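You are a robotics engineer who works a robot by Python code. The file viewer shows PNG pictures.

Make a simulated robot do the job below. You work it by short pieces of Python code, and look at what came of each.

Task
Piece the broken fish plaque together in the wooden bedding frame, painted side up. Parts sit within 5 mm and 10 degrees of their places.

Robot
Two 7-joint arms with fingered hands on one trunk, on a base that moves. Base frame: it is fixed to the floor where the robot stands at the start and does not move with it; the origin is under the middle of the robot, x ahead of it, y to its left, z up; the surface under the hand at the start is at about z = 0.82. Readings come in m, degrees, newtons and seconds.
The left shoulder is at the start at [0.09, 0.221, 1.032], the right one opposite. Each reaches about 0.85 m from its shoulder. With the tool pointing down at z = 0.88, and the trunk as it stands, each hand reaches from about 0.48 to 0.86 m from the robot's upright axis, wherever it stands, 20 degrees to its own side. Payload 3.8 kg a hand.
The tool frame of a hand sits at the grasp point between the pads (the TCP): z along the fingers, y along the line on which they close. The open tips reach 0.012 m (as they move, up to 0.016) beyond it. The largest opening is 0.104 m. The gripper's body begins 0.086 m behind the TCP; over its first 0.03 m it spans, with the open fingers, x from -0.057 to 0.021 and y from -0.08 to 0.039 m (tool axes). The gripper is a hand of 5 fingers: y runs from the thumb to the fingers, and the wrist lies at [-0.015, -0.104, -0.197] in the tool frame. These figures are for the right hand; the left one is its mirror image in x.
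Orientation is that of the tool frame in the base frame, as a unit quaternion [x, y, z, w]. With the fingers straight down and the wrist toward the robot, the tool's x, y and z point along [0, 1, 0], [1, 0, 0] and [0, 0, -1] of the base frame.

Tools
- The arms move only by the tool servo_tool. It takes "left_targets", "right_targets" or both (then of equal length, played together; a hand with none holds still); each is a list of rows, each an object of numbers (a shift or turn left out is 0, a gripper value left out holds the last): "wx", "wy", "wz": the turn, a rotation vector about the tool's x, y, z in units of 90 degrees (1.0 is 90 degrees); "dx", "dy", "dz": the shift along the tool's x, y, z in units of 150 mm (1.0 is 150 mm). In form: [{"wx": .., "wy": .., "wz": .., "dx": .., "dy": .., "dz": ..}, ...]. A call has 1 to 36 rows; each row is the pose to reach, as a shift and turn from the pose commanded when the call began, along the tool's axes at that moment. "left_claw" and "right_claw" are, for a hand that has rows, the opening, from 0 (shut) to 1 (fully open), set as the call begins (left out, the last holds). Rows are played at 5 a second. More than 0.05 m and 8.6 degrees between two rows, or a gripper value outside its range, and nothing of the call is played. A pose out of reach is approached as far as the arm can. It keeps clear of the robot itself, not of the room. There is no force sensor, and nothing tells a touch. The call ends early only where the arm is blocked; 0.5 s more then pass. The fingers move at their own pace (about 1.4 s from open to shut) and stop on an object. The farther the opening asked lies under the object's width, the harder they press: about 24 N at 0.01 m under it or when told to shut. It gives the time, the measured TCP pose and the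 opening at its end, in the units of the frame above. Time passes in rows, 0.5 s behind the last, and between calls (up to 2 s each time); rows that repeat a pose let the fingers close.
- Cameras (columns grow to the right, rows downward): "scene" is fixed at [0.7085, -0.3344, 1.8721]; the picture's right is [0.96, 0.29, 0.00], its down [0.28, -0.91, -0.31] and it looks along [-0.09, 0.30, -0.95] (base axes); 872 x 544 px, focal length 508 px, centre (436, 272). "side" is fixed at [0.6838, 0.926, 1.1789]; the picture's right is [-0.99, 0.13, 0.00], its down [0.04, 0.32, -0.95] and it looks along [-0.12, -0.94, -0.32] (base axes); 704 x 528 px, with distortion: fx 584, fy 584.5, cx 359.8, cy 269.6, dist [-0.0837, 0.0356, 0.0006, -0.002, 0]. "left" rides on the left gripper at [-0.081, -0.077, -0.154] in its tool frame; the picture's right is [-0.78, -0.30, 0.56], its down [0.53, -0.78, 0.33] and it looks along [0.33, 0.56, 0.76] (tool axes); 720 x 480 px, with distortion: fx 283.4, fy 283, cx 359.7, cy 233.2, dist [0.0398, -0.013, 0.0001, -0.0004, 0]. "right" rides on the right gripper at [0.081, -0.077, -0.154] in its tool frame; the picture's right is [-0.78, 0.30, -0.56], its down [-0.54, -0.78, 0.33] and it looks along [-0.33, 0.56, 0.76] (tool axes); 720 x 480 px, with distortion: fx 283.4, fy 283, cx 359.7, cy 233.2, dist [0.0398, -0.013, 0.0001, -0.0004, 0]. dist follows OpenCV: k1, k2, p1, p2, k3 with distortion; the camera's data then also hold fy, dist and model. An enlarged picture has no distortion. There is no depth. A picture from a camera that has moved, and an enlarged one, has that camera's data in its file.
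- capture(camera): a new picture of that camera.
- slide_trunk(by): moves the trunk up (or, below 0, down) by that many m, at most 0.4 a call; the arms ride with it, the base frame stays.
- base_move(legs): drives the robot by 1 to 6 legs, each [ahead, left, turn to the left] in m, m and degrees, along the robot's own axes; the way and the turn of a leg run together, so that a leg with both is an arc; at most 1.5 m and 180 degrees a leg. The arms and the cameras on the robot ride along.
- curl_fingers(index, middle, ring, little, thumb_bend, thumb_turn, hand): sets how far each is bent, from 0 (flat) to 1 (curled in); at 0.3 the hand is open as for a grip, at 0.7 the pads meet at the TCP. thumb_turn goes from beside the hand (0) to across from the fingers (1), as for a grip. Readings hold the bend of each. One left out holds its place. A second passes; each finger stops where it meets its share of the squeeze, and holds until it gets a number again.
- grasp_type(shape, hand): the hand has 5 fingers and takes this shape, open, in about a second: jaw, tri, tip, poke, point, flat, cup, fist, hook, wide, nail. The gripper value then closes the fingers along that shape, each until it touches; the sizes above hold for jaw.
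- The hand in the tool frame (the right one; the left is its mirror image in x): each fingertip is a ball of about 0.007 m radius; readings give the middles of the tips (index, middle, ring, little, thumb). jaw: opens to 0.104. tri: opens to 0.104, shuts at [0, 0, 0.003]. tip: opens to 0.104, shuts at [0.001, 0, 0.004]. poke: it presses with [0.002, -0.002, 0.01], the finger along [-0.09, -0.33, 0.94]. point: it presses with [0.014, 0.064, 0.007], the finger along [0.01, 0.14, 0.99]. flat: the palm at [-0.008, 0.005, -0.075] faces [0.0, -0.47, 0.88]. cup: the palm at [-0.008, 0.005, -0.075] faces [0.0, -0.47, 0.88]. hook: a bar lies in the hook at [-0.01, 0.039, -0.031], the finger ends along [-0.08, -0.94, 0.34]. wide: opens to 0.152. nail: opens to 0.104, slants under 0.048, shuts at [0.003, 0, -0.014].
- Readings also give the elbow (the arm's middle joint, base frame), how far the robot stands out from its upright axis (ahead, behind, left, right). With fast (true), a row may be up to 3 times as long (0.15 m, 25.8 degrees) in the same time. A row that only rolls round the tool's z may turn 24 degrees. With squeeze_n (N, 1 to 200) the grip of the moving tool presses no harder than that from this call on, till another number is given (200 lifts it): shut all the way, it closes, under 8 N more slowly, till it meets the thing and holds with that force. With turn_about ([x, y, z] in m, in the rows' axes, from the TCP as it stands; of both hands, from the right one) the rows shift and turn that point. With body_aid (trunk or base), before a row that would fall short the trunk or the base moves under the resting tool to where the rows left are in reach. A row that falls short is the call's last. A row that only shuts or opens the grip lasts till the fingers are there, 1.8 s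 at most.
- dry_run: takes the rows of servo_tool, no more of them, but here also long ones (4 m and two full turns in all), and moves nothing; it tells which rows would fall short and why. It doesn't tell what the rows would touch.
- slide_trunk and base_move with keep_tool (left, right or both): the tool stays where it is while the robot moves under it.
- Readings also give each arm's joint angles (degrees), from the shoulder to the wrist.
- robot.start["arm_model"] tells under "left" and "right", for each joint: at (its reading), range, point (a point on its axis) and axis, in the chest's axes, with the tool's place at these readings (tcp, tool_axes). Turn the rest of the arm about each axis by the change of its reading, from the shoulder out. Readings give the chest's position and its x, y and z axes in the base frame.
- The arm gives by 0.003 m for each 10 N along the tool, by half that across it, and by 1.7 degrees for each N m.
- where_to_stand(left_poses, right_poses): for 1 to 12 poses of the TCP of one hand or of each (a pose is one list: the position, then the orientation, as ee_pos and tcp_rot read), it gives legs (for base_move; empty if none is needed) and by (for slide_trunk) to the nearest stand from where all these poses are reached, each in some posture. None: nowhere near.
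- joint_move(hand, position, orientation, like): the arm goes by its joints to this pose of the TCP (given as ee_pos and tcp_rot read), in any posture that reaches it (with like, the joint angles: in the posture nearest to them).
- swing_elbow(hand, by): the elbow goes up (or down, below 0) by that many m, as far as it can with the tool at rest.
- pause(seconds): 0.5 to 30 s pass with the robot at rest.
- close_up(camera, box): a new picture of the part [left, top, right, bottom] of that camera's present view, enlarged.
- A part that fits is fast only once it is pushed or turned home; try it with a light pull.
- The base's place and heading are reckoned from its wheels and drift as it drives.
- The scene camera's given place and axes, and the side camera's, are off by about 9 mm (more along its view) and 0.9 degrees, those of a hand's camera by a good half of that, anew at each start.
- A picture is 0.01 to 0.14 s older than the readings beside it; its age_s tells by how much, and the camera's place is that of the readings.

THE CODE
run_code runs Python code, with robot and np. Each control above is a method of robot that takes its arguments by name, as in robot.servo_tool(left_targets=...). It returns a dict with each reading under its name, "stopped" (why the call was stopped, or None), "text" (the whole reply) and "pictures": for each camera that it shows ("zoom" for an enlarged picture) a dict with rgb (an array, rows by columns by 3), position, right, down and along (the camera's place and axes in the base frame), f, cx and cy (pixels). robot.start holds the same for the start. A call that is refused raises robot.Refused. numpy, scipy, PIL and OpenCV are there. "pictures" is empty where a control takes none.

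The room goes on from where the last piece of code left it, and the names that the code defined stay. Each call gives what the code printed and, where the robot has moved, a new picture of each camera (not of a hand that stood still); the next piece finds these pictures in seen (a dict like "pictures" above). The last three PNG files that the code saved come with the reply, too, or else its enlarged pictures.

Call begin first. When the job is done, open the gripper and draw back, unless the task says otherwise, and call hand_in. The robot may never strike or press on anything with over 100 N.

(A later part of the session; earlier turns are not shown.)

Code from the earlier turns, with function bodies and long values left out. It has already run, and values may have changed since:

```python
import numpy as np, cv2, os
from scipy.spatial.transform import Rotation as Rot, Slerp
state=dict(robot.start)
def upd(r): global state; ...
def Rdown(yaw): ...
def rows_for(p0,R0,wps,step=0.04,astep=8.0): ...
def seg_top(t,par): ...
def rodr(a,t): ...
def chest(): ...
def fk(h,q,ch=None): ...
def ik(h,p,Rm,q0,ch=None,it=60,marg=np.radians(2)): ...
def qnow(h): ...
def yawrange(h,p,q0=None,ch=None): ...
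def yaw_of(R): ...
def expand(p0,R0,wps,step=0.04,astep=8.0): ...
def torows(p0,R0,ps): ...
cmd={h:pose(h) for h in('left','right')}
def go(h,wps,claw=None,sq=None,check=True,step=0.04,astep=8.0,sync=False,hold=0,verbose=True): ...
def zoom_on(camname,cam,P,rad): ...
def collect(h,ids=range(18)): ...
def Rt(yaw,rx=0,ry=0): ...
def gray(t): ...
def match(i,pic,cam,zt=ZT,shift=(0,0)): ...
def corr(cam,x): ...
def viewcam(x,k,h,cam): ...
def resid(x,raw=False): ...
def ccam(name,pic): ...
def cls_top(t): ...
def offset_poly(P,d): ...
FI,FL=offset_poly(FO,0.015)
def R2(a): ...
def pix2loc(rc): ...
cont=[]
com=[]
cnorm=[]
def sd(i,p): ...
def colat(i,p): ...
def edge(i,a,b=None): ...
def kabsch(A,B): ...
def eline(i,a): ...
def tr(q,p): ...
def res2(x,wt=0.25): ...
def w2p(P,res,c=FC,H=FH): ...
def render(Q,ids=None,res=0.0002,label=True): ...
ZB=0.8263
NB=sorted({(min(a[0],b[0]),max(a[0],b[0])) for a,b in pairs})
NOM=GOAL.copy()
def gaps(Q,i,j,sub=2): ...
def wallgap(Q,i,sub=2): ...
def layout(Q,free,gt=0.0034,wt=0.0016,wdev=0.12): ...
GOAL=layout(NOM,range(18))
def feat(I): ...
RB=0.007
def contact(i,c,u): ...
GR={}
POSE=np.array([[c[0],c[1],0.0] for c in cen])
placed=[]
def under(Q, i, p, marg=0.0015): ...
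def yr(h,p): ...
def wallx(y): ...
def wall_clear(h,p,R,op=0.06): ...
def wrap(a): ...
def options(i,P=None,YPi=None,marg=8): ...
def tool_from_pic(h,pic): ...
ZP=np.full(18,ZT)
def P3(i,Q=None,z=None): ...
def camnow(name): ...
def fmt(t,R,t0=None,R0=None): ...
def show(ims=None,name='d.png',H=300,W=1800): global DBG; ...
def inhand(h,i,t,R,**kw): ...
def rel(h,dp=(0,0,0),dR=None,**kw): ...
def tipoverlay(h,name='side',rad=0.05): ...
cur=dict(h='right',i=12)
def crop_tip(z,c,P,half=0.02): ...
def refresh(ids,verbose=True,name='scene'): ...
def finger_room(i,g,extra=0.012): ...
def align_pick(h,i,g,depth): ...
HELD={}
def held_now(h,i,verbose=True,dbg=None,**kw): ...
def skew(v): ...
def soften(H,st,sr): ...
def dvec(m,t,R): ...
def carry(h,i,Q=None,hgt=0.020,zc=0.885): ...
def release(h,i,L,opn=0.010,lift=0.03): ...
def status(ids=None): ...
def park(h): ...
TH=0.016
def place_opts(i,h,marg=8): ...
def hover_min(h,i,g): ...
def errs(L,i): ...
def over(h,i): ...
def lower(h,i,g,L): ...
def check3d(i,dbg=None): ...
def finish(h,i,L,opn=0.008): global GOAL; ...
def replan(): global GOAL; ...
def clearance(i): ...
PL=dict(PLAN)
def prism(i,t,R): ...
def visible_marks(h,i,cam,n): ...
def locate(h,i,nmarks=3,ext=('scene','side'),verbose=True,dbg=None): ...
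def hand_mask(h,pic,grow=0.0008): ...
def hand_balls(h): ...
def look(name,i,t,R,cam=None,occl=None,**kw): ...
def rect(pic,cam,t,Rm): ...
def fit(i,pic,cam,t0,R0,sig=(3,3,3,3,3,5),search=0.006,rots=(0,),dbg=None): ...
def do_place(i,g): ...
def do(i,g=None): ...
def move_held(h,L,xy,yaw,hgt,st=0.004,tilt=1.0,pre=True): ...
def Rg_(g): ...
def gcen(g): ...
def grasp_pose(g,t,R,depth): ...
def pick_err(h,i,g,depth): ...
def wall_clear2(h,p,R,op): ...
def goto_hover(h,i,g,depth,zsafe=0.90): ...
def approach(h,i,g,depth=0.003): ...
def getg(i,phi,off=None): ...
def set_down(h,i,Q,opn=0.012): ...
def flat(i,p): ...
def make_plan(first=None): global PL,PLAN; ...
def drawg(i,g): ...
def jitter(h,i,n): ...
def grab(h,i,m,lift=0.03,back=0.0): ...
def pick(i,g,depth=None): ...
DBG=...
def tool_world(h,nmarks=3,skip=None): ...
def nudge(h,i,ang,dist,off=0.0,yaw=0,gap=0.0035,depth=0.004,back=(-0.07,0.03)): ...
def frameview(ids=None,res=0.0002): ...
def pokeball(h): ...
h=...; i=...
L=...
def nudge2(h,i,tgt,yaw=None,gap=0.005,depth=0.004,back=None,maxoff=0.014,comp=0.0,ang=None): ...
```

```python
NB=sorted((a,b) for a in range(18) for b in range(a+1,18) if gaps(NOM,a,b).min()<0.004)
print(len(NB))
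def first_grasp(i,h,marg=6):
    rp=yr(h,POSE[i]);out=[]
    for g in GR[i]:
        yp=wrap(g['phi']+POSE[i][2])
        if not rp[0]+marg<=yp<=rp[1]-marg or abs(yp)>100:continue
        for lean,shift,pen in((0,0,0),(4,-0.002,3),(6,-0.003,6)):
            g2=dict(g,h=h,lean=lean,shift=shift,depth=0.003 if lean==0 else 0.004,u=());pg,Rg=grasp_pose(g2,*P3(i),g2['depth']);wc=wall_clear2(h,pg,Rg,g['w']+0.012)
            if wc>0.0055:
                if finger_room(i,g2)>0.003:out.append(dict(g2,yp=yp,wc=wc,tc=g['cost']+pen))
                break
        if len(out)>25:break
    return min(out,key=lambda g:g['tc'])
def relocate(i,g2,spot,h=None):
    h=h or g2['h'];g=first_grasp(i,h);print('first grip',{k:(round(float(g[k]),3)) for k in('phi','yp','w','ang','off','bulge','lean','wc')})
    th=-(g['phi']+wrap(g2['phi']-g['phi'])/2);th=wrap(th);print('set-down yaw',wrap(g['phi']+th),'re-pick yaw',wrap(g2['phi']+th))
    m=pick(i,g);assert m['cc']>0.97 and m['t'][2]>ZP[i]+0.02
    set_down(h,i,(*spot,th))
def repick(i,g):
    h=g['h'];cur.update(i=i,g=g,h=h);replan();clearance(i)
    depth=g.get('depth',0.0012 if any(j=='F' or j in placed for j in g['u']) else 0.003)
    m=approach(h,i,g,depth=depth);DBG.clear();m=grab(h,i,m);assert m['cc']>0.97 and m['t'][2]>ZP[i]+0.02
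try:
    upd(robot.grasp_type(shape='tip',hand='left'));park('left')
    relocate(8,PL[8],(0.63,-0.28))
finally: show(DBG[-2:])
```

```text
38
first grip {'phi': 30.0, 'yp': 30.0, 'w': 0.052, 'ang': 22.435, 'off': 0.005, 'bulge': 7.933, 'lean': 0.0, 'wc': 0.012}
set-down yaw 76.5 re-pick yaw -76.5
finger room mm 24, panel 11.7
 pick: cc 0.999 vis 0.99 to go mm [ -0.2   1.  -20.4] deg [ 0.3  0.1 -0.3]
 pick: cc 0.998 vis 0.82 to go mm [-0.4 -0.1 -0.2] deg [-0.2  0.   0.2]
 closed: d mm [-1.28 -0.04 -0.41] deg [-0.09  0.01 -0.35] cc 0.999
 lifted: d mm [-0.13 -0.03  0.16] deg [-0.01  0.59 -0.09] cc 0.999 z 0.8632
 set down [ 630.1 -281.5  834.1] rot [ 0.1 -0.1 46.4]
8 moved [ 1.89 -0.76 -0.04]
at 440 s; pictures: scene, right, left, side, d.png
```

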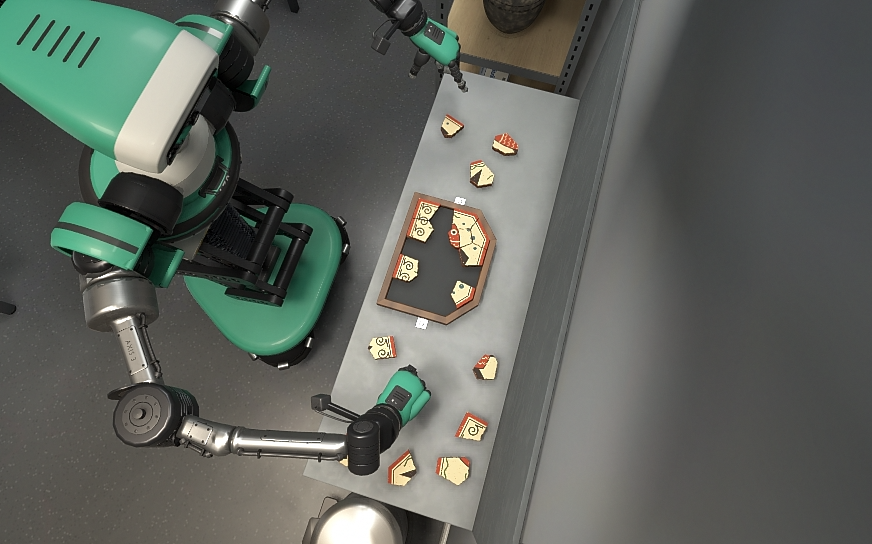

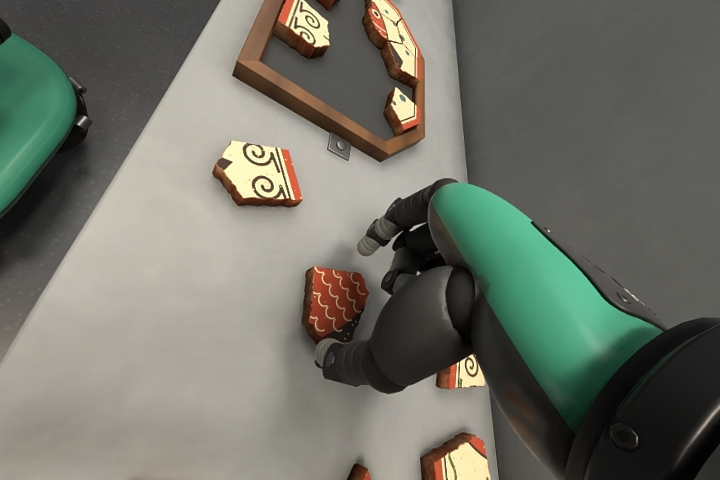

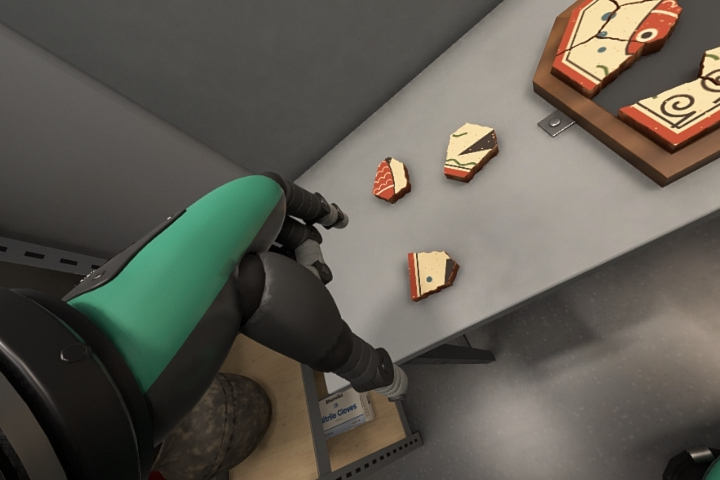

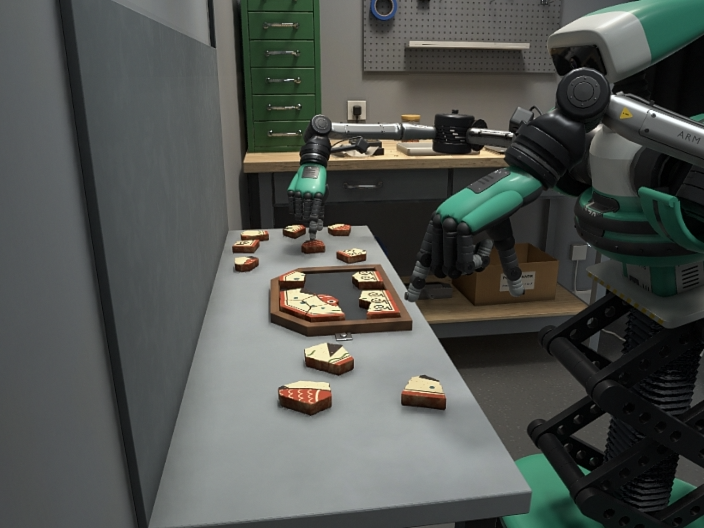

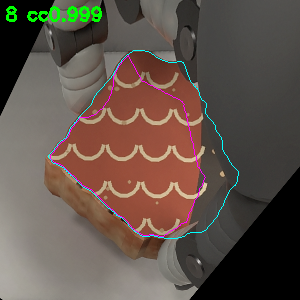

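```python
REF={}
def steady(h,i,dbg=None):
    for k in range(3):
        L=locate(h,i,dbg=dbg if k==0 else None);tt,tR=HELD[h];da=np.degrees(Rot.from_matrix(tR@REF[h].T).magnitude())
        if da<1.1:break
        print('  wobble %.1f, wait'%da)
        if k<2: rel(h,(0,0,0),hold=3,verbose=False,check=False)
    L['da']=da;REF[h]=tR;return L
def over(h,i):
    REF[h]=HELD[h][1];carry(h,i,hgt=0.022,zc=0.888);L=steady(h,i,dbg=DBG)
    for k in range(3):
        move_held(h,L,GOAL[i][:2],GOAL[i][2],0.0185,pre=False,tilt=0.8);L=steady(h,i)
        if errs(L,i)<0.0006 and np.abs(L['e'][:2]).max()<0.8:break
    return L
def lower(h,i,g,L):
    hm=hover_min(h,i,g);print(' hover needed %.1f'%(hm*1e3));hm=hm+0.0001 if hm>0 else -0.0002
    for hh in([0.0128,0.006] if hm<0.005 else [0.0135,0.0112])+[hm]:
        if hh<hm:continue
        move_held(h,L,GOAL[i][:2],GOAL[i][2],hh,st=0.002,tilt=0.5);L=steady(h,i)
        if L['t'][2]-ZB-TH>hh+0.0028 or np.abs(L['e'][:2]).max()>2.5: print(' caught?');return L,False
    if errs(L,i)>0.0006 or L['t'][2]-ZB-TH>hm+0.001:
        move_held(h,L,GOAL[i][:2],GOAL[i][2],hm+0.0002,st=0.002,tilt=0.5);L=steady(h,i)
    return L,(errs(L,i)<0.0013 and L['t'][2]-ZB-TH<hm+0.002)
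try:
    repick(8,PL[8]);do_place(8,PL[8])
finally: show(DBG[-2:])
```

```text
plan #8: wall 43.6 {13: 2.1, 0: 2.1} off nominal [-0.1  0.2  0.3]
finger room mm 48, panel 94.3
 pick: cc 0.990 vis 0.96 to go mm [ -2.    1.1 -20.9] deg [ 0.2 -0.1 -0. ]
 pick: cc 0.984 vis 0.95 to go mm [ 0.5  0.  -1.6] deg [ 0.3 -0.1 -0.1]
 pick: cc 0.983 vis 0.91 to go mm [0.  0.1 1.2] deg [ 0.2 -0.1 -0. ]
 closed: d mm [-0.71 -0.5  -0.42] deg [0.01 0.01 0.26] cc 0.983
 lifted: d mm [-0.01 -0.03  0.07] deg [-0.09 -0.13 -0.03] cc 0.981 z 0.8645
 at: dx -0.06 dy -0.71 h 21.34 | tilt 0.0 -0.1 yaw 0.16 | sd [0.08 0.13 0.18] k [0.4 0.3 0.1] hand cc0.987 13:0.4 0:0.7 7:0.5 side:0.5
 at: dx -0.07 dy -0.28 h 18.35 | tilt -0.4 0.1 yaw 0.17 | sd [0.08 0.13 0.18] k [-0.5 -1.6  0.4] hand cc0.986 13:0.6 0:0.8 7:0.5 side:0.7
 hover needed 0.0
 at: dx -0.78 dy -0.17 h 12.75 | tilt -0.4 0.0 yaw 0.19 | sd [0.09 0.14 0.22] k [-0.1  0.1  0.3] hand cc0.985 13:0.5 0:0.6 7:0.4
 at: dx -0.16 dy -0.15 h 6.55 | tilt -0.2 0.4 yaw 0.53 | sd [0.09 0.14 0.22] k [0.2 0.  0.2] hand cc0.986 13:0.4 0:0.6 7:0.7
 at: dx 0.71 dy 0.13 h 0.23 | tilt 0.1 -0.2 yaw -0.09 | sd [0.08 0.12 0.18] k [ 0.1  0.3 -0.2] hand cc0.985 13:0.4 0:0.5 7:0.7 side:0.4
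 at: dx 0.12 dy 0.14 h -0.05 | tilt -0.0 -0.1 yaw -0.18 | sd [0.09 0.14 0.22] k [-1.1 -0.9  0.3] hand cc0.981 13:0.5 0:0.4 7:0.6
 #8 height -0.00 mm tilt -0.0 0.1
 #8 goal 0.01 0.15 -0.19 | nominal 0.4 mm 0.1 deg | wall 43.6 {13: 2.1, 0: 1.9}
at 470 s; pictures: scene, right, side, d.png
```

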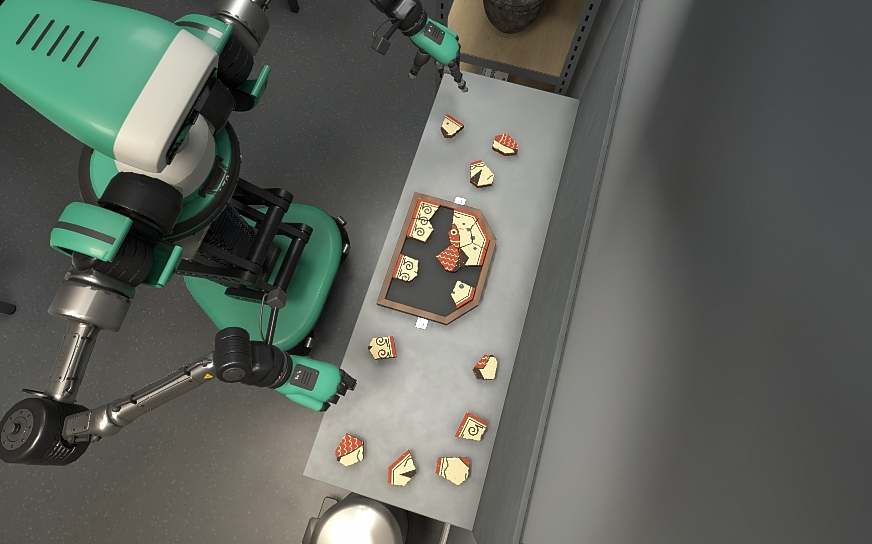

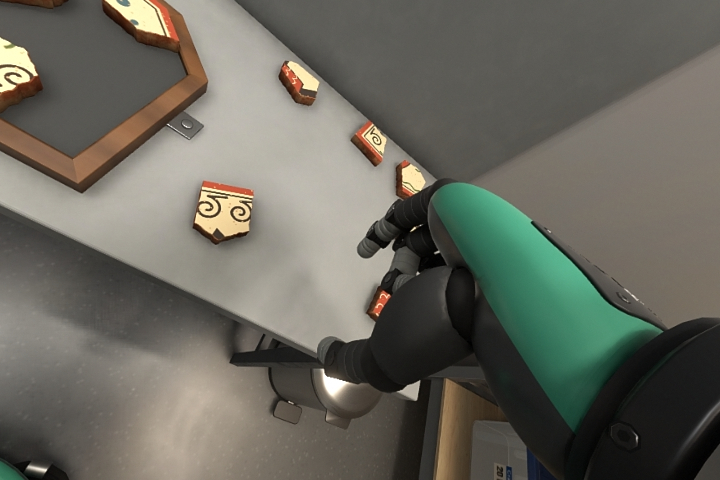

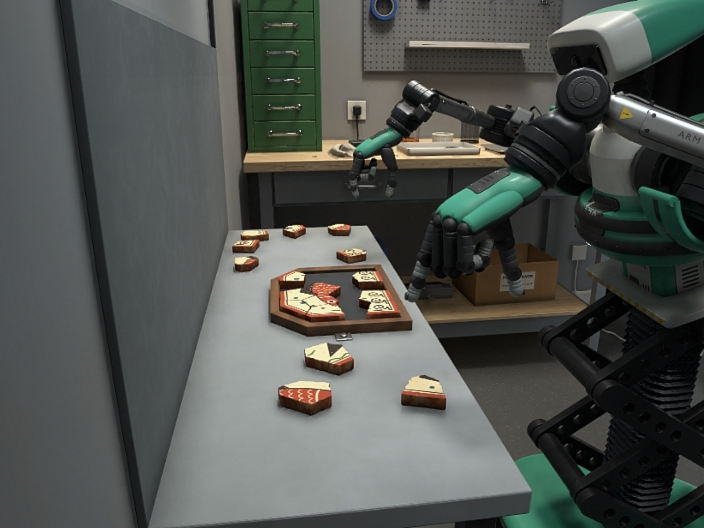

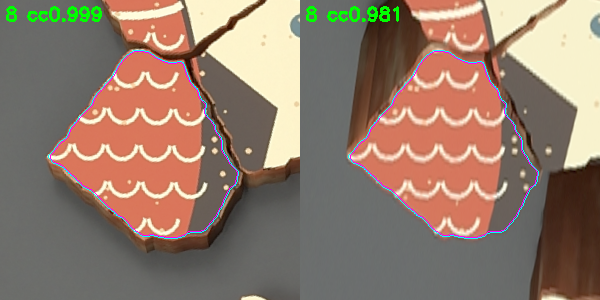

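```python
try: do(1,dict(PL[1],depth=0.0012))
finally: show(DBG[-2:])
```

```text
plan #1: wall 1.1 {10: 2.3, 13: 1.7, 8: 3.0} off nominal [ 1.4 -0.3 -0.1]
finger room mm 82, panel 170.4
 pick: cc 0.998 vis 1.00 to go mm [ -1.7  -0.3 -20.2] deg [ 0.3 -0.4  0.1]
 pick: cc 0.993 vis 0.98 to go mm [-1.2 -0.1 -1. ] deg [ 0.7 -0.3 -0.1]
 pick: cc 0.992 vis 0.98 to go mm [0.1 0.6 0.5] deg [ 0.7 -0.4  0. ]
 closed: d mm [ 1.44 -0.31  1.39] deg [-1.97 -1.18 -0.03] cc 0.983
 lifted: d mm [1.09 0.7  1.53] deg [-2.26 -1.42  0.38] cc 0.988 z 0.8607
 at: dx -0.03 dy -3.34 h 25.39 | tilt 1.9 5.4 yaw 0.62 | sd [0.06 0.1  0.15] k [-1.1 -1.7 -0.4] hand cc0.998 10:0.4 8:0.5 11:0.6 scene:0.7 side:1.9
  wobble 5.8, wait
 at: dx 0.38 dy -2.71 h 25.25 | tilt 1.9 5.4 yaw 0.65 | sd [0.06 0.1  0.15] k [-0.7 -1.1 -0.7] hand cc0.998 10:0.5 8:0.5 11:0.6 scene:0.6 side:2.3
  wobble 6.0, wait
 at: dx 0.37 dy -2.76 h 25.24 | tilt 1.9 5.4 yaw 0.65 | sd [0.06 0.1  0.15] k [-0.7 -1.2 -0.7] hand cc0.998 10:0.5 8:0.5 11:0.6 scene:0.6 side:2.3
  wobble 6.0, wait
 at: dx -0.23 dy -1.14 h 18.82 | tilt 0.6 1.1 yaw 0.15 | sd [0.06 0.09 0.14] k [-1.4 -0.   0.1] hand cc0.998 10:0.4 8:0.2 11:0.9 scene:0.5 side:0.9
 at: dx -0.12 dy -0.02 h 18.15 | tilt -0.2 0.4 yaw 0.15 | sd [0.06 0.09 0.14] k [ 0.4 -0.6 -1.1] hand cc0.998 10:0.5 8:0.3 11:0.6 scene:0.7 side:1.8
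 hover needed 2.3
 at: dx 0.03 dy 0.09 h 12.86 | tilt -0.1 0.1 yaw 0.15 | sd [0.06 0.09 0.14] k [-1.7  0.5 -0.2] hand cc0.998 10:0.5 8:0.4 11:0.8 scene:0.8 side:1.3
 at: dx 0.28 dy 0.24 h 6.11 | tilt -0.1 0.0 yaw 0.14 | sd [0.06 0.09 0.14] k [-1.4 -0.1 -0.2] hand cc0.998 10:0.3 8:0.4 11:0.7 scene:0.8 side:0.8
 at: dx -0.22 dy -0.49 h 2.39 | tilt -0.0 -0.0 yaw -0.38 | sd [0.06 0.09 0.14] k [ 0.1  0.3 -0. ] hand cc0.998 10:0.3 8:0.3 11:0.6 scene:0.3 side:0.7
 at: dx -0.15 dy 0.43 h 2.80 | tilt -0.0 -0.1 yaw 0.13 | sd [0.06 0.09 0.14] k [-0.2  0.5 -1.7] hand cc0.998 10:0.4 8:0.4 11:0.5 scene:0.6 side:0.7
 #1 height 0.01 mm tilt -0.0 0.0
1 moved [-0.62  0.8   0.48]
 #1 goal -0.77 1.24 0.61 | nominal 1.1 mm 0.5 deg | wall 1.6 {10: 3.1, 13: 0.2, 8: 1.9}
at 500 s; pictures: scene, left, side, d.png
```

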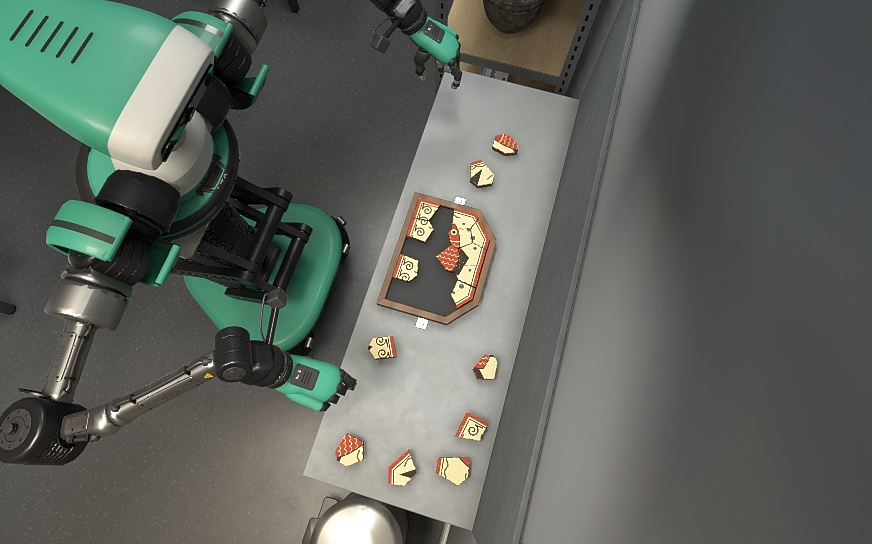

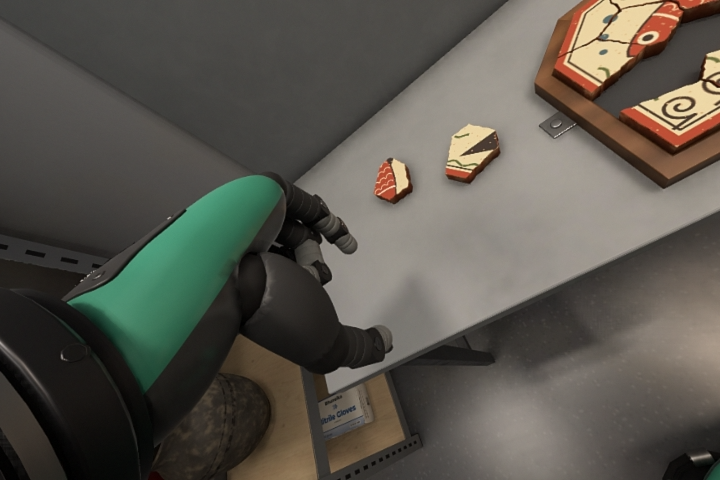

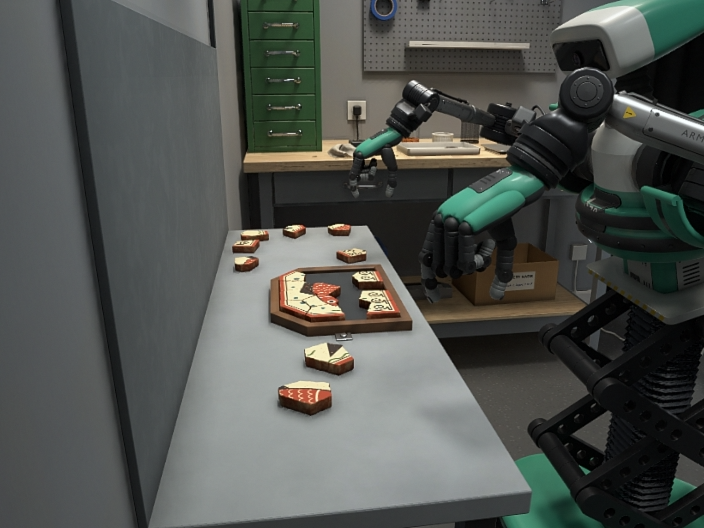

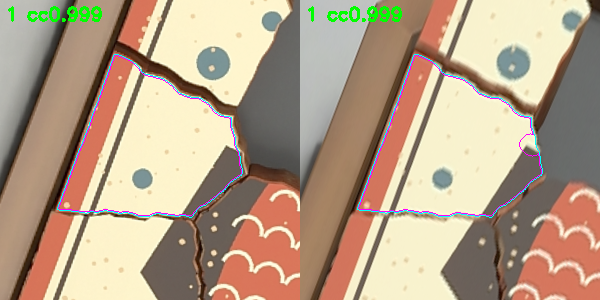

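```python
try: relocate(14,PL[14],(0.63,-0.28))
finally: show(DBG[-2:])
```

```text
first grip {'phi': -21.0, 'yp': -21.0, 'w': 0.047, 'ang': 18.987, 'off': 0.0, 'bulge': 7.153, 'lean': 6.0, 'wc': 0.006}
set-down yaw 37.5 re-pick yaw -37.5
finger room mm 46, panel 5.6
 pick: cc 0.998 vis 0.97 to go mm [ -0.8   0.5 -20.9] deg [ 0.1 -0.2 -0.2]
 pick: cc 0.997 vis 0.89 to go mm [ 0.3 -0.3 -0.3] deg [ 0.1  0.1 -0.2]
 closed: d mm [ 0.82 -5.13 -1.26] deg [-0.77 -0.13  1.84] cc 0.997
 lifted: d mm [-0.23  0.28 -0.04] deg [0.14 0.06 0.52] cc 0.997 z 0.8646
 set down [ 632.4 -281.6  834.5] rot [-0.  -0.1 58.7]
14 moved [ 0.3  -1.08  0.02]
at 519 s; pictures: scene, right, side, d.png
```

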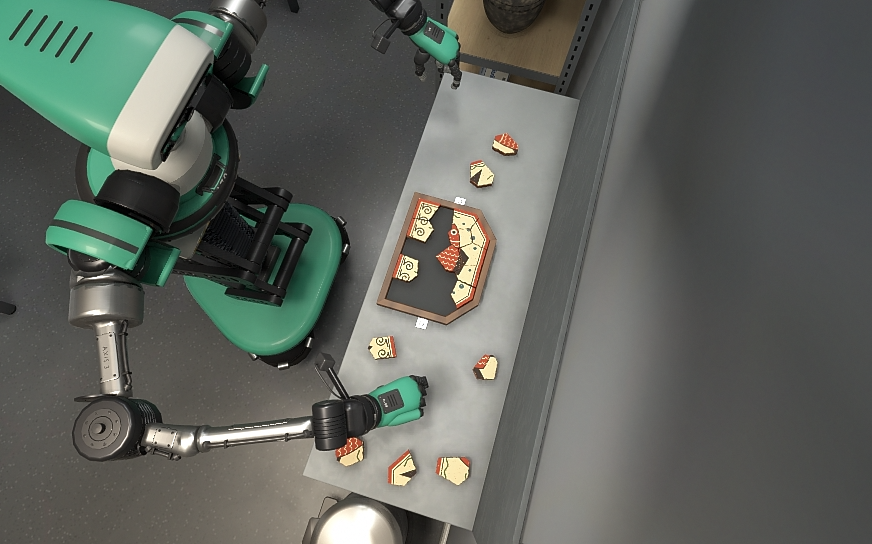

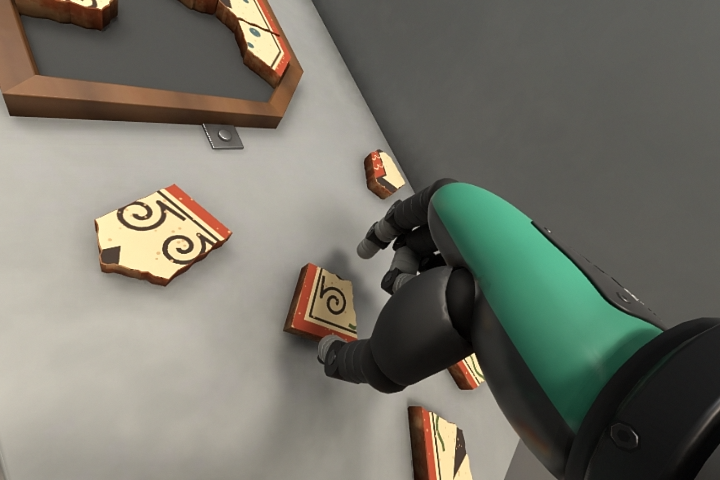

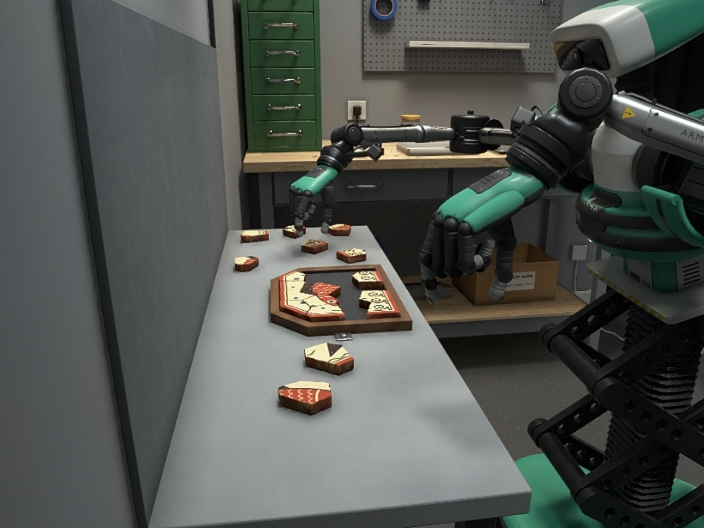

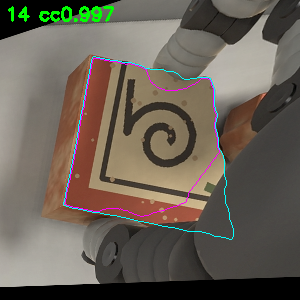

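```python
try:
    repick(14,PL[14]);do_place(14,PL[14])
finally: show(DBG[-2:])
```

```text
plan #14: wall 0.7 {12: 1.9} off nominal [-1.5 -1.7  0.1]
finger room mm 39, panel 147.5
 pick: cc 0.996 vis 0.96 to go mm [ -2.7   2.1 -21.3] deg [ 0.3  0.2 -0.5]
 pick: cc 0.995 vis 0.92 to go mm [-0.7 -0.2 -0. ] deg [0.5 0.1 0.1]
 pick: cc 0.995 vis 0.93 to go mm [-0.   0.   0.4] deg [0.5 0.1 0. ]
 closed: d mm [-0.46 -0.13 -0.04] deg [ 0.01 -0.04  1.33] cc 0.996
 lifted: d mm [-0.07  0.09  0.02] deg [-0.01 -0.44  0.32] cc 0.996 z 0.8644
 at: dx -0.45 dy -1.40 h 22.11 | tilt -0.8 0.2 yaw 0.77 | sd [0.1  0.09 0.15] k [-0.3  0.  -0.4] hand cc0.998 12:0.5 8:0.5 10:0.2 side:0.9
 at: dx -0.50 dy -0.22 h 18.06 | tilt -0.2 -0.1 yaw 0.25 | sd [0.1  0.09 0.15] k [ 0.5 -0.  -0.5] hand cc0.998 12:0.6 8:0.5 10:0.3 side:1.3
 at: dx -0.16 dy -0.22 h 18.62 | tilt -0.2 -0.1 yaw 0.25 | sd [0.1  0.09 0.15] k [ 0.5 -0.  -0.5] hand cc0.998 12:0.4 8:0.4 10:0.2 side:0.9
 hover needed 1.8
 at: dx -0.24 dy -0.27 h 12.42 | tilt -0.2 -0.1 yaw 0.28 | sd [0.1  0.09 0.15] k [ 0.4  0.  -0.2] hand cc0.998 12:0.6 8:0.5 10:0.2 side:0.7
 at: dx 0.41 dy -0.11 h 6.79 | tilt 0.3 0.1 yaw -0.22 | sd [0.1  0.09 0.14] k [ 0.6  0.4 -0. ] hand cc0.998 12:0.6 8:0.3 10:0.2 side:1.5
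 at: dx 0.27 dy -0.19 h 1.66 | tilt -0.1 0.0 yaw -0.09 | sd [0.1  0.09 0.14] k [-0.3 -0.2  0.2] hand cc0.998 12:0.5 8:0.4 10:0.3 side:1.0
 #14 height -0.02 mm tilt -0.1 0.0
14 moved [ 0.42 -0.03  0.07]
 #14 goal 0.69 -0.22 -0.03 | nominal 2.1 mm 0.1 deg | wall 0.5 {12: 1.9}
at 545 s; pictures: scene, right, side, d.png
```

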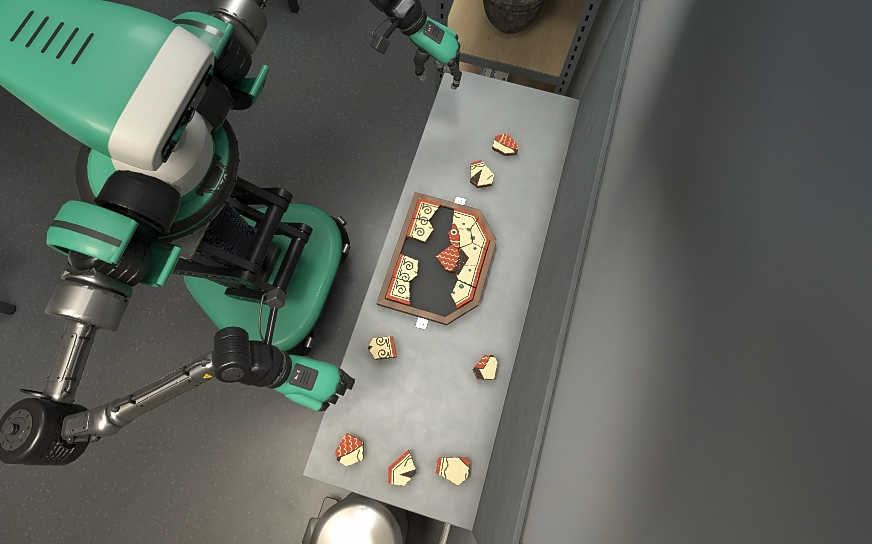

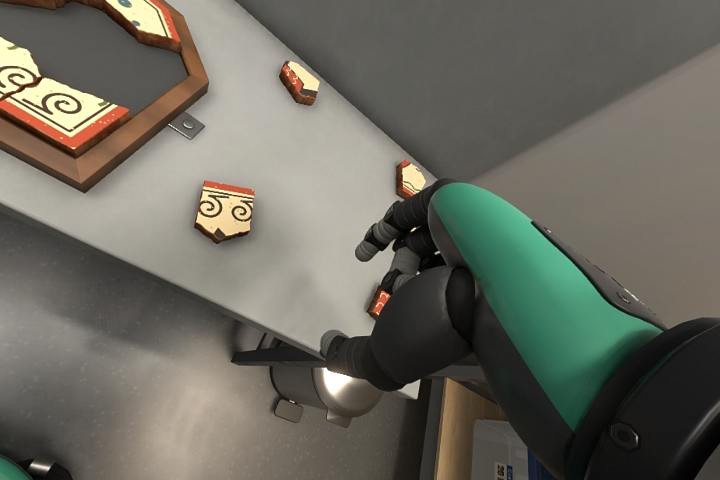

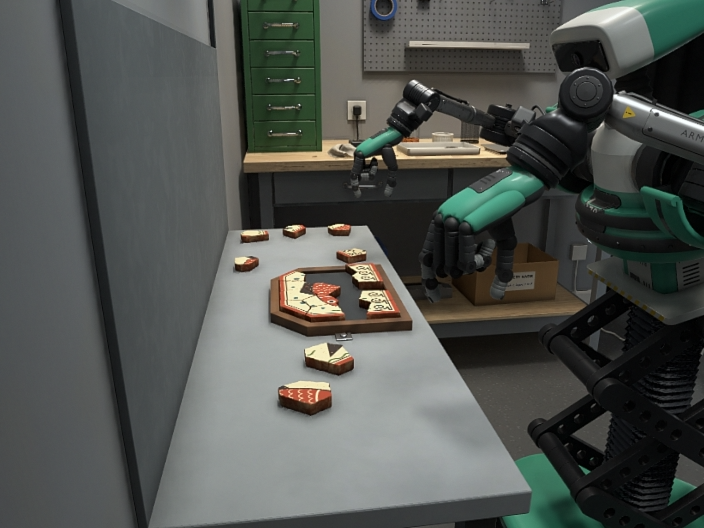

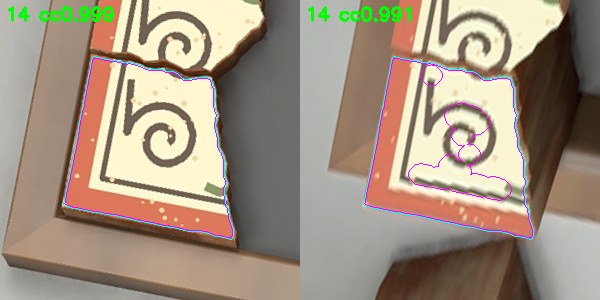

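```python
try: do(5,dict(PL[5],depth=0.0015))
finally: show(DBG[-2:])
```

```text
plan #5: wall 1.3 {12: 2.5, 14: 1.7} off nominal [-0.5 -1.2  0.4]
finger room mm 40, panel 37.1
 pick: cc 0.999 vis 0.97 to go mm [ -3.   -0.4 -20.3] deg [-0.1  0.  -0.1]
 pick: cc 0.995 vis 0.92 to go mm [0.8 0.  0.5] deg [-0.1 -0.2 -0.1]
 pick: cc 0.996 vis 0.92 to go mm [-0.1 -0.  -0.3] deg [-0.  -0.1 -0.1]
 closed: d mm [ 0.22  0.39 -0.51] deg [-0.06  0.14 -0.21] cc 0.993
 lifted: d mm [0.03 0.06 0.12] deg [-0.04  0.18 -0.05] cc 0.994 z 0.8653
 at: dx 1.69 dy 1.56 h 22.67 | tilt 0.1 0.1 yaw -0.66 | sd [0.13 0.15 0.27] k [ 0.3  0.1 -0.3] hand cc0.997 14:1.2 12:0.4 9:0.8
 at: dx 0.26 dy 0.75 h 18.05 | tilt 0.1 0.2 yaw -0.23 | sd [0.13 0.15 0.27] k [-1.2 -1.2  0.9] hand cc0.997 14:0.7 12:0.7 9:0.7
 at: dx 0.75 dy -0.21 h 18.57 | tilt -0.2 -0.5 yaw -0.15 | sd [0.14 0.15 0.27] k [-1.1 -0.7 -0.3] hand cc0.997 14:1.0 12:0.3 9:0.9
 at: dx -0.18 dy -0.45 h 18.83 | tilt 0.1 0.2 yaw -0.26 | sd [0.13 0.15 0.27] k [-0.4 -0.3 -0.1] hand cc0.996 14:1.0 12:0.4 9:0.8
 hover needed 1.6
 at: dx -0.80 dy 0.13 h 12.26 | tilt 0.1 0.5 yaw 0.98 | sd [0.13 0.15 0.27] k [ 0.5 -0.1 -0.2] hand cc0.997 14:0.9 12:0.3 9:0.9
 at: dx -0.59 dy 0.42 h 5.98 | tilt 0.3 0.0 yaw -0.30 | sd [0.13 0.15 0.27] k [ 1.4 -0.1 -0.8] hand cc0.997 14:1.1 12:0.6 9:1.0
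 at: dx 0.53 dy -0.01 h 1.38 | tilt -0.2 -0.1 yaw -0.30 | sd [0.1  0.12 0.19] k [ 0.5 -1.4 -0.4] hand cc0.997 14:0.8 12:0.5 9:0.9 side:0.7
 at: dx -0.64 dy 0.36 h 1.87 | tilt 0.0 0.0 yaw 0.02 | sd [0.13 0.15 0.27] k [-1.1  0.5  0.7] hand cc0.996 14:0.7 12:0.8 9:0.7
 #5 height 0.01 mm tilt 0.0 -0.1
 #5 goal -0.59 0.19 -0.03 | nominal 1.5 mm 0.4 deg | wall 1.5 {12: 1.9, 14: 1.3}
at 579 s; pictures: scene, left, side, d.png
```

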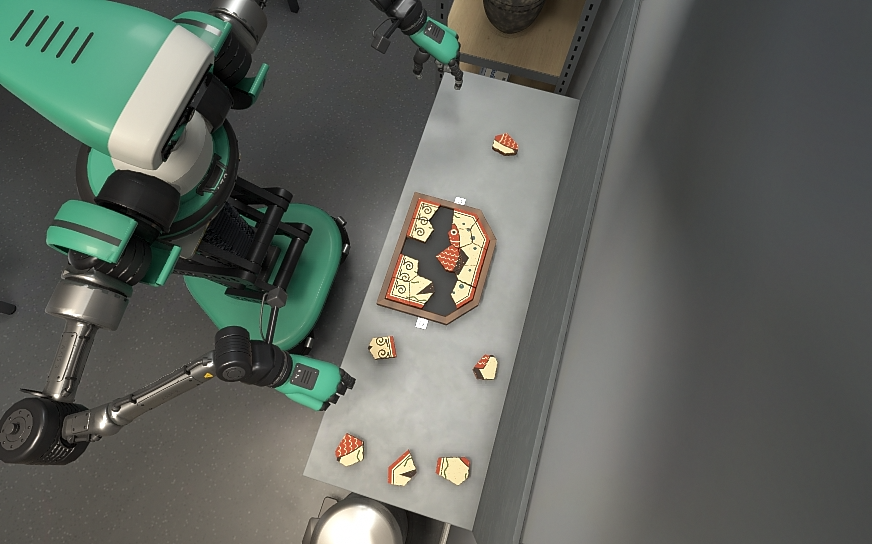

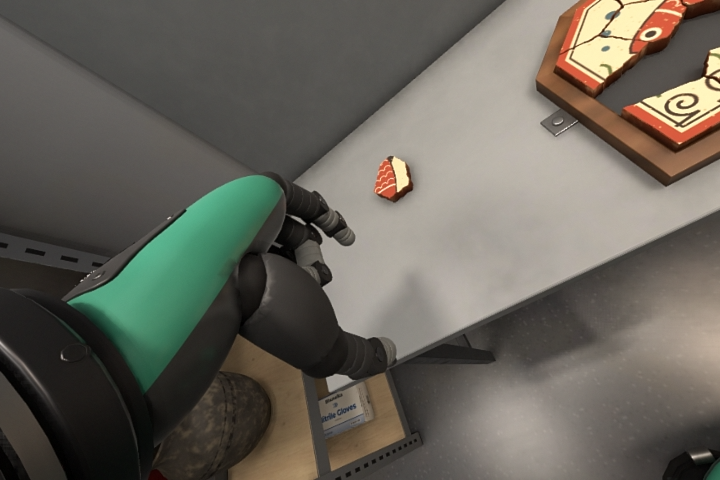

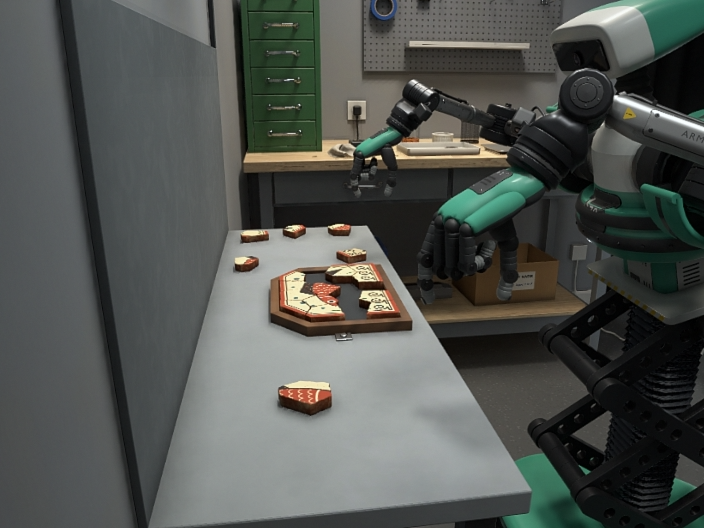

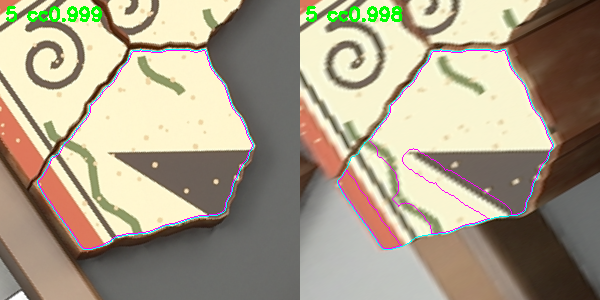

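```python
try: do(15)
finally: show(DBG[-2:])
```

```text
plan #15: wall 44.8 {12: 2.1, 8: 2.1, 5: 2.0} off nominal [-0.7 -0.3  0.2]
finger room mm 91, panel 208.0
 pick: cc 0.996 vis 1.00 to go mm [  0.4   1.9 -22.1] deg [ 0.3 -0.  -0. ]
 pick: cc 0.994 vis 0.84 to go mm [-0.5  0.2  0.4] deg [ 0.3  0.1 -0. ]
 closed: d mm [-0.66 -0.04 -0.7 ] deg [0.07 0.01 0.56] cc 0.995
 lifted: d mm [-0.1   0.08  0.19] deg [-0.08  0.18 -0.  ] cc 0.995 z 0.8645
 at: dx -0.15 dy -1.34 h 22.29 | tilt 0.2 0.5 yaw 1.31 | sd [0.07 0.13 0.16] k [-0.5 -1.2  0.2] hand cc0.990 8:0.5 1:0.2 2:0.8 side:1.4
  wobble 1.2, wait
 at: dx -0.41 dy -0.97 h 22.07 | tilt 0.2 0.5 yaw 1.34 | sd [0.07 0.13 0.16] k [-0.7 -0.1 -1.2] hand cc0.990 8:0.4 1:0.4 2:0.9 side:1.3
  wobble 1.2, wait
 at: dx -0.46 dy -0.81 h 22.09 | tilt 0.2 0.5 yaw 1.37 | sd [0.07 0.13 0.16] k [-0.5 -0.1 -1.1] hand cc0.990 8:0.3 1:0.4 2:0.8 side:1.3
  wobble 1.2, wait
 at: dx -0.16 dy 0.38 h 18.25 | tilt -0.1 -0.2 yaw 0.00 | sd [0.08 0.13 0.17] k [-1.4  0.4 -0.3] hand cc0.991 8:0.5 1:0.6 0:0.9 side:0.7
 hover needed 0.0
 at: dx -0.14 dy -0.48 h 13.06 | tilt -0.0 -0.2 yaw -0.02 | sd [0.08 0.13 0.17] k [ 0.4  0.3 -0.1] hand cc0.990 8:0.4 1:0.3 0:0.5 side:0.8
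 at: dx 0.07 dy -0.22 h 6.19 | tilt -0.1 0.3 yaw -0.03 | sd [0.08 0.13 0.17] k [-1.4 -0.3 -0.7] hand cc0.989 8:0.3 1:0.3 0:0.8 side:1.1
 at: dx -0.32 dy -0.06 h 0.13 | tilt -0.1 0.2 yaw -0.21 | sd [0.08 0.13 0.17] k [-0.1  0.5  0.2] hand cc0.990 8:0.3 1:0.5 0:0.8 side:0.7
 #15 height 0.03 mm tilt -0.0 -0.1
 #15 goal -0.42 -0.30 -0.10 | nominal 1.3 mm 0.1 deg | wall 44.3 {12: 1.6, 8: 2.6, 5: 1.6}
at 607 s; pictures: scene, right, side, d.png
```

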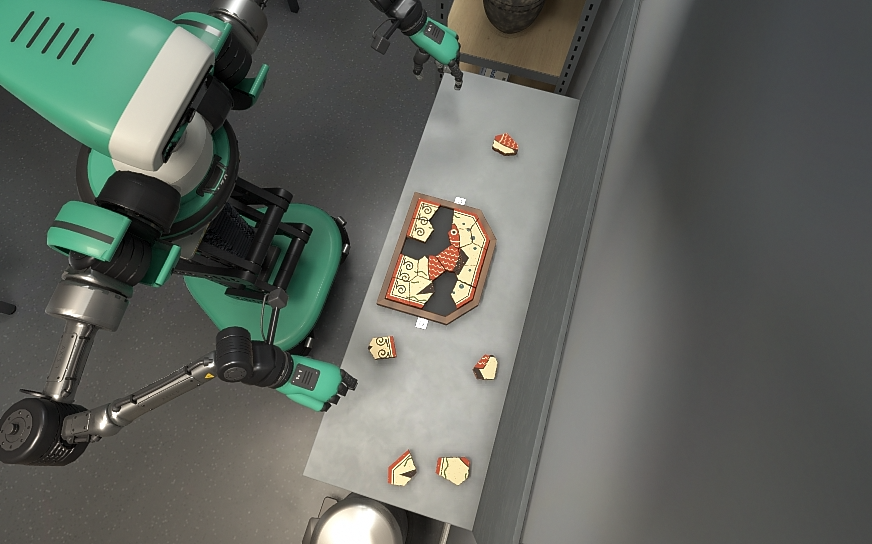

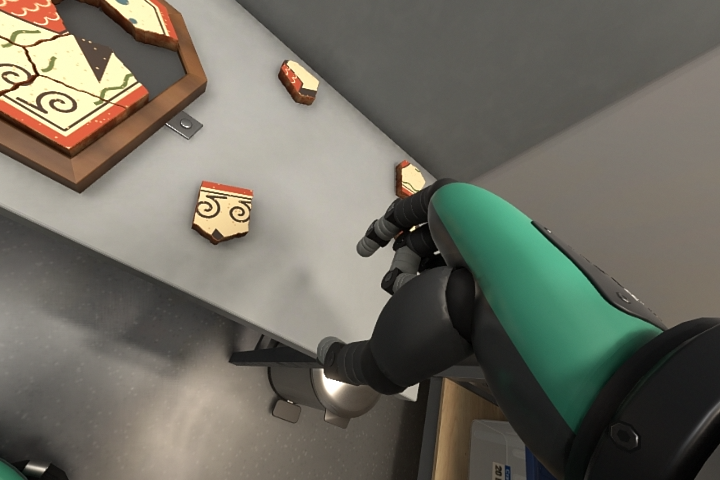

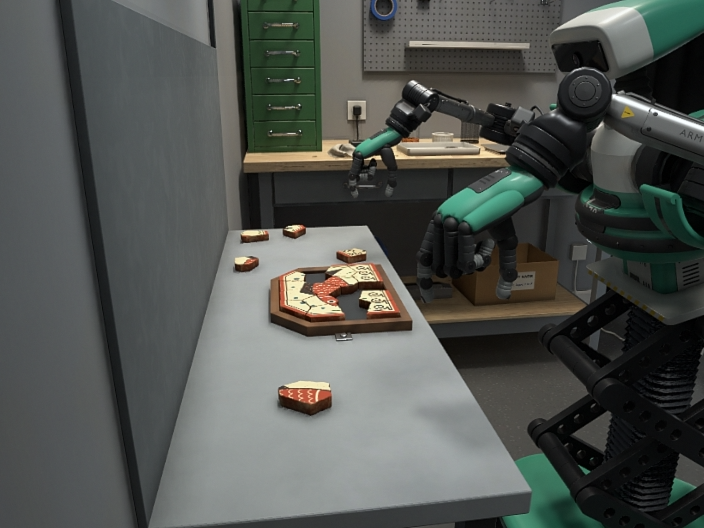

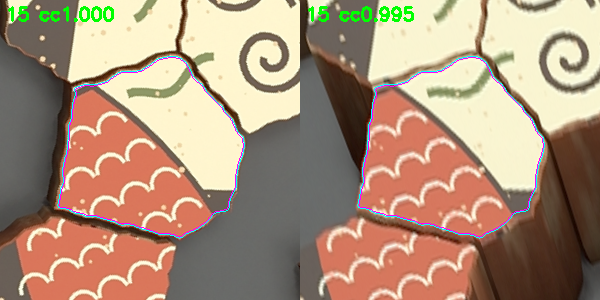

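```python
try: do(16,dict(PL[16],depth=0.0015))
finally: show(DBG[-2:])
```

```text
plan #16: wall 0.6 {10: 2.0, 5: 2.1} off nominal [-0.2 -1.8 -0.2]
finger room mm 44, panel 112.8
 pick: cc 0.998 vis 0.99 to go mm [ -0.5   0.7 -21.4] deg [ 0.3  0.2 -0.1]
 pick: cc 0.998 vis 0.90 to go mm [-0.3  0.4 -0.2] deg [ 0.3  0.3 -0.2]
 closed: d mm [-0.29 -0.04 -0.3 ] deg [ 0.07 -0.02  0.93] cc 0.998
 lifted: d mm [-0.07  0.01  0.01] deg [ 0.14 -0.18  0.04] cc 0.998 z 0.8628
 at: dx -0.01 dy -1.03 h 22.00 | tilt 0.1 0.1 yaw -0.02 | sd [0.14 0.13 0.27] k [ 0.4  0.5 -0.8] hand cc0.997 5:1.0 15:1.1 14:0.7
 at: dx -0.16 dy 0.04 h 18.32 | tilt 0.0 0.2 yaw -0.11 | sd [0.14 0.13 0.27] k [0.4 0.2 0. ] hand cc0.997 5:0.7 15:1.0 14:0.3
 hover needed 1.3
 at: dx 0.32 dy -0.22 h 12.36 | tilt 0.2 -0.3 yaw 0.42 | sd [0.14 0.13 0.26] k [-0.   0.4  0.3] hand cc0.997 5:0.9 15:1.1 14:0.4
 at: dx 0.17 dy -0.42 h 6.68 | tilt -0.2 -0.1 yaw 0.08 | sd [0.13 0.13 0.26] k [ 0.4  0.7 -0. ] hand cc0.997 5:0.7 15:0.9 14:0.5
 at: dx 0.20 dy 0.43 h 1.44 | tilt -0.3 -0.9 yaw 0.28 | sd [0.13 0.13 0.27] k [-0.3  1.9 -0.2] hand cc0.997 5:0.7 15:0.9 14:0.6
 at: dx 0.12 dy 0.42 h 1.22 | tilt -0.2 -0.9 yaw 0.28 | sd [0.13 0.13 0.27] k [0.4 1.3 0. ] hand cc0.997 5:0.7 15:1.2 14:0.5
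 #16 height -0.07 mm tilt -0.0 0.1
16 moved [ 0.25  0.18 -0.71]
 #16 goal 0.37 0.61 -0.44 | nominal 1.3 mm -0.7 deg | wall 1.1 {10: 1.4, 5: 1.9}
at 634 s; pictures: scene, right, side, d.png
```

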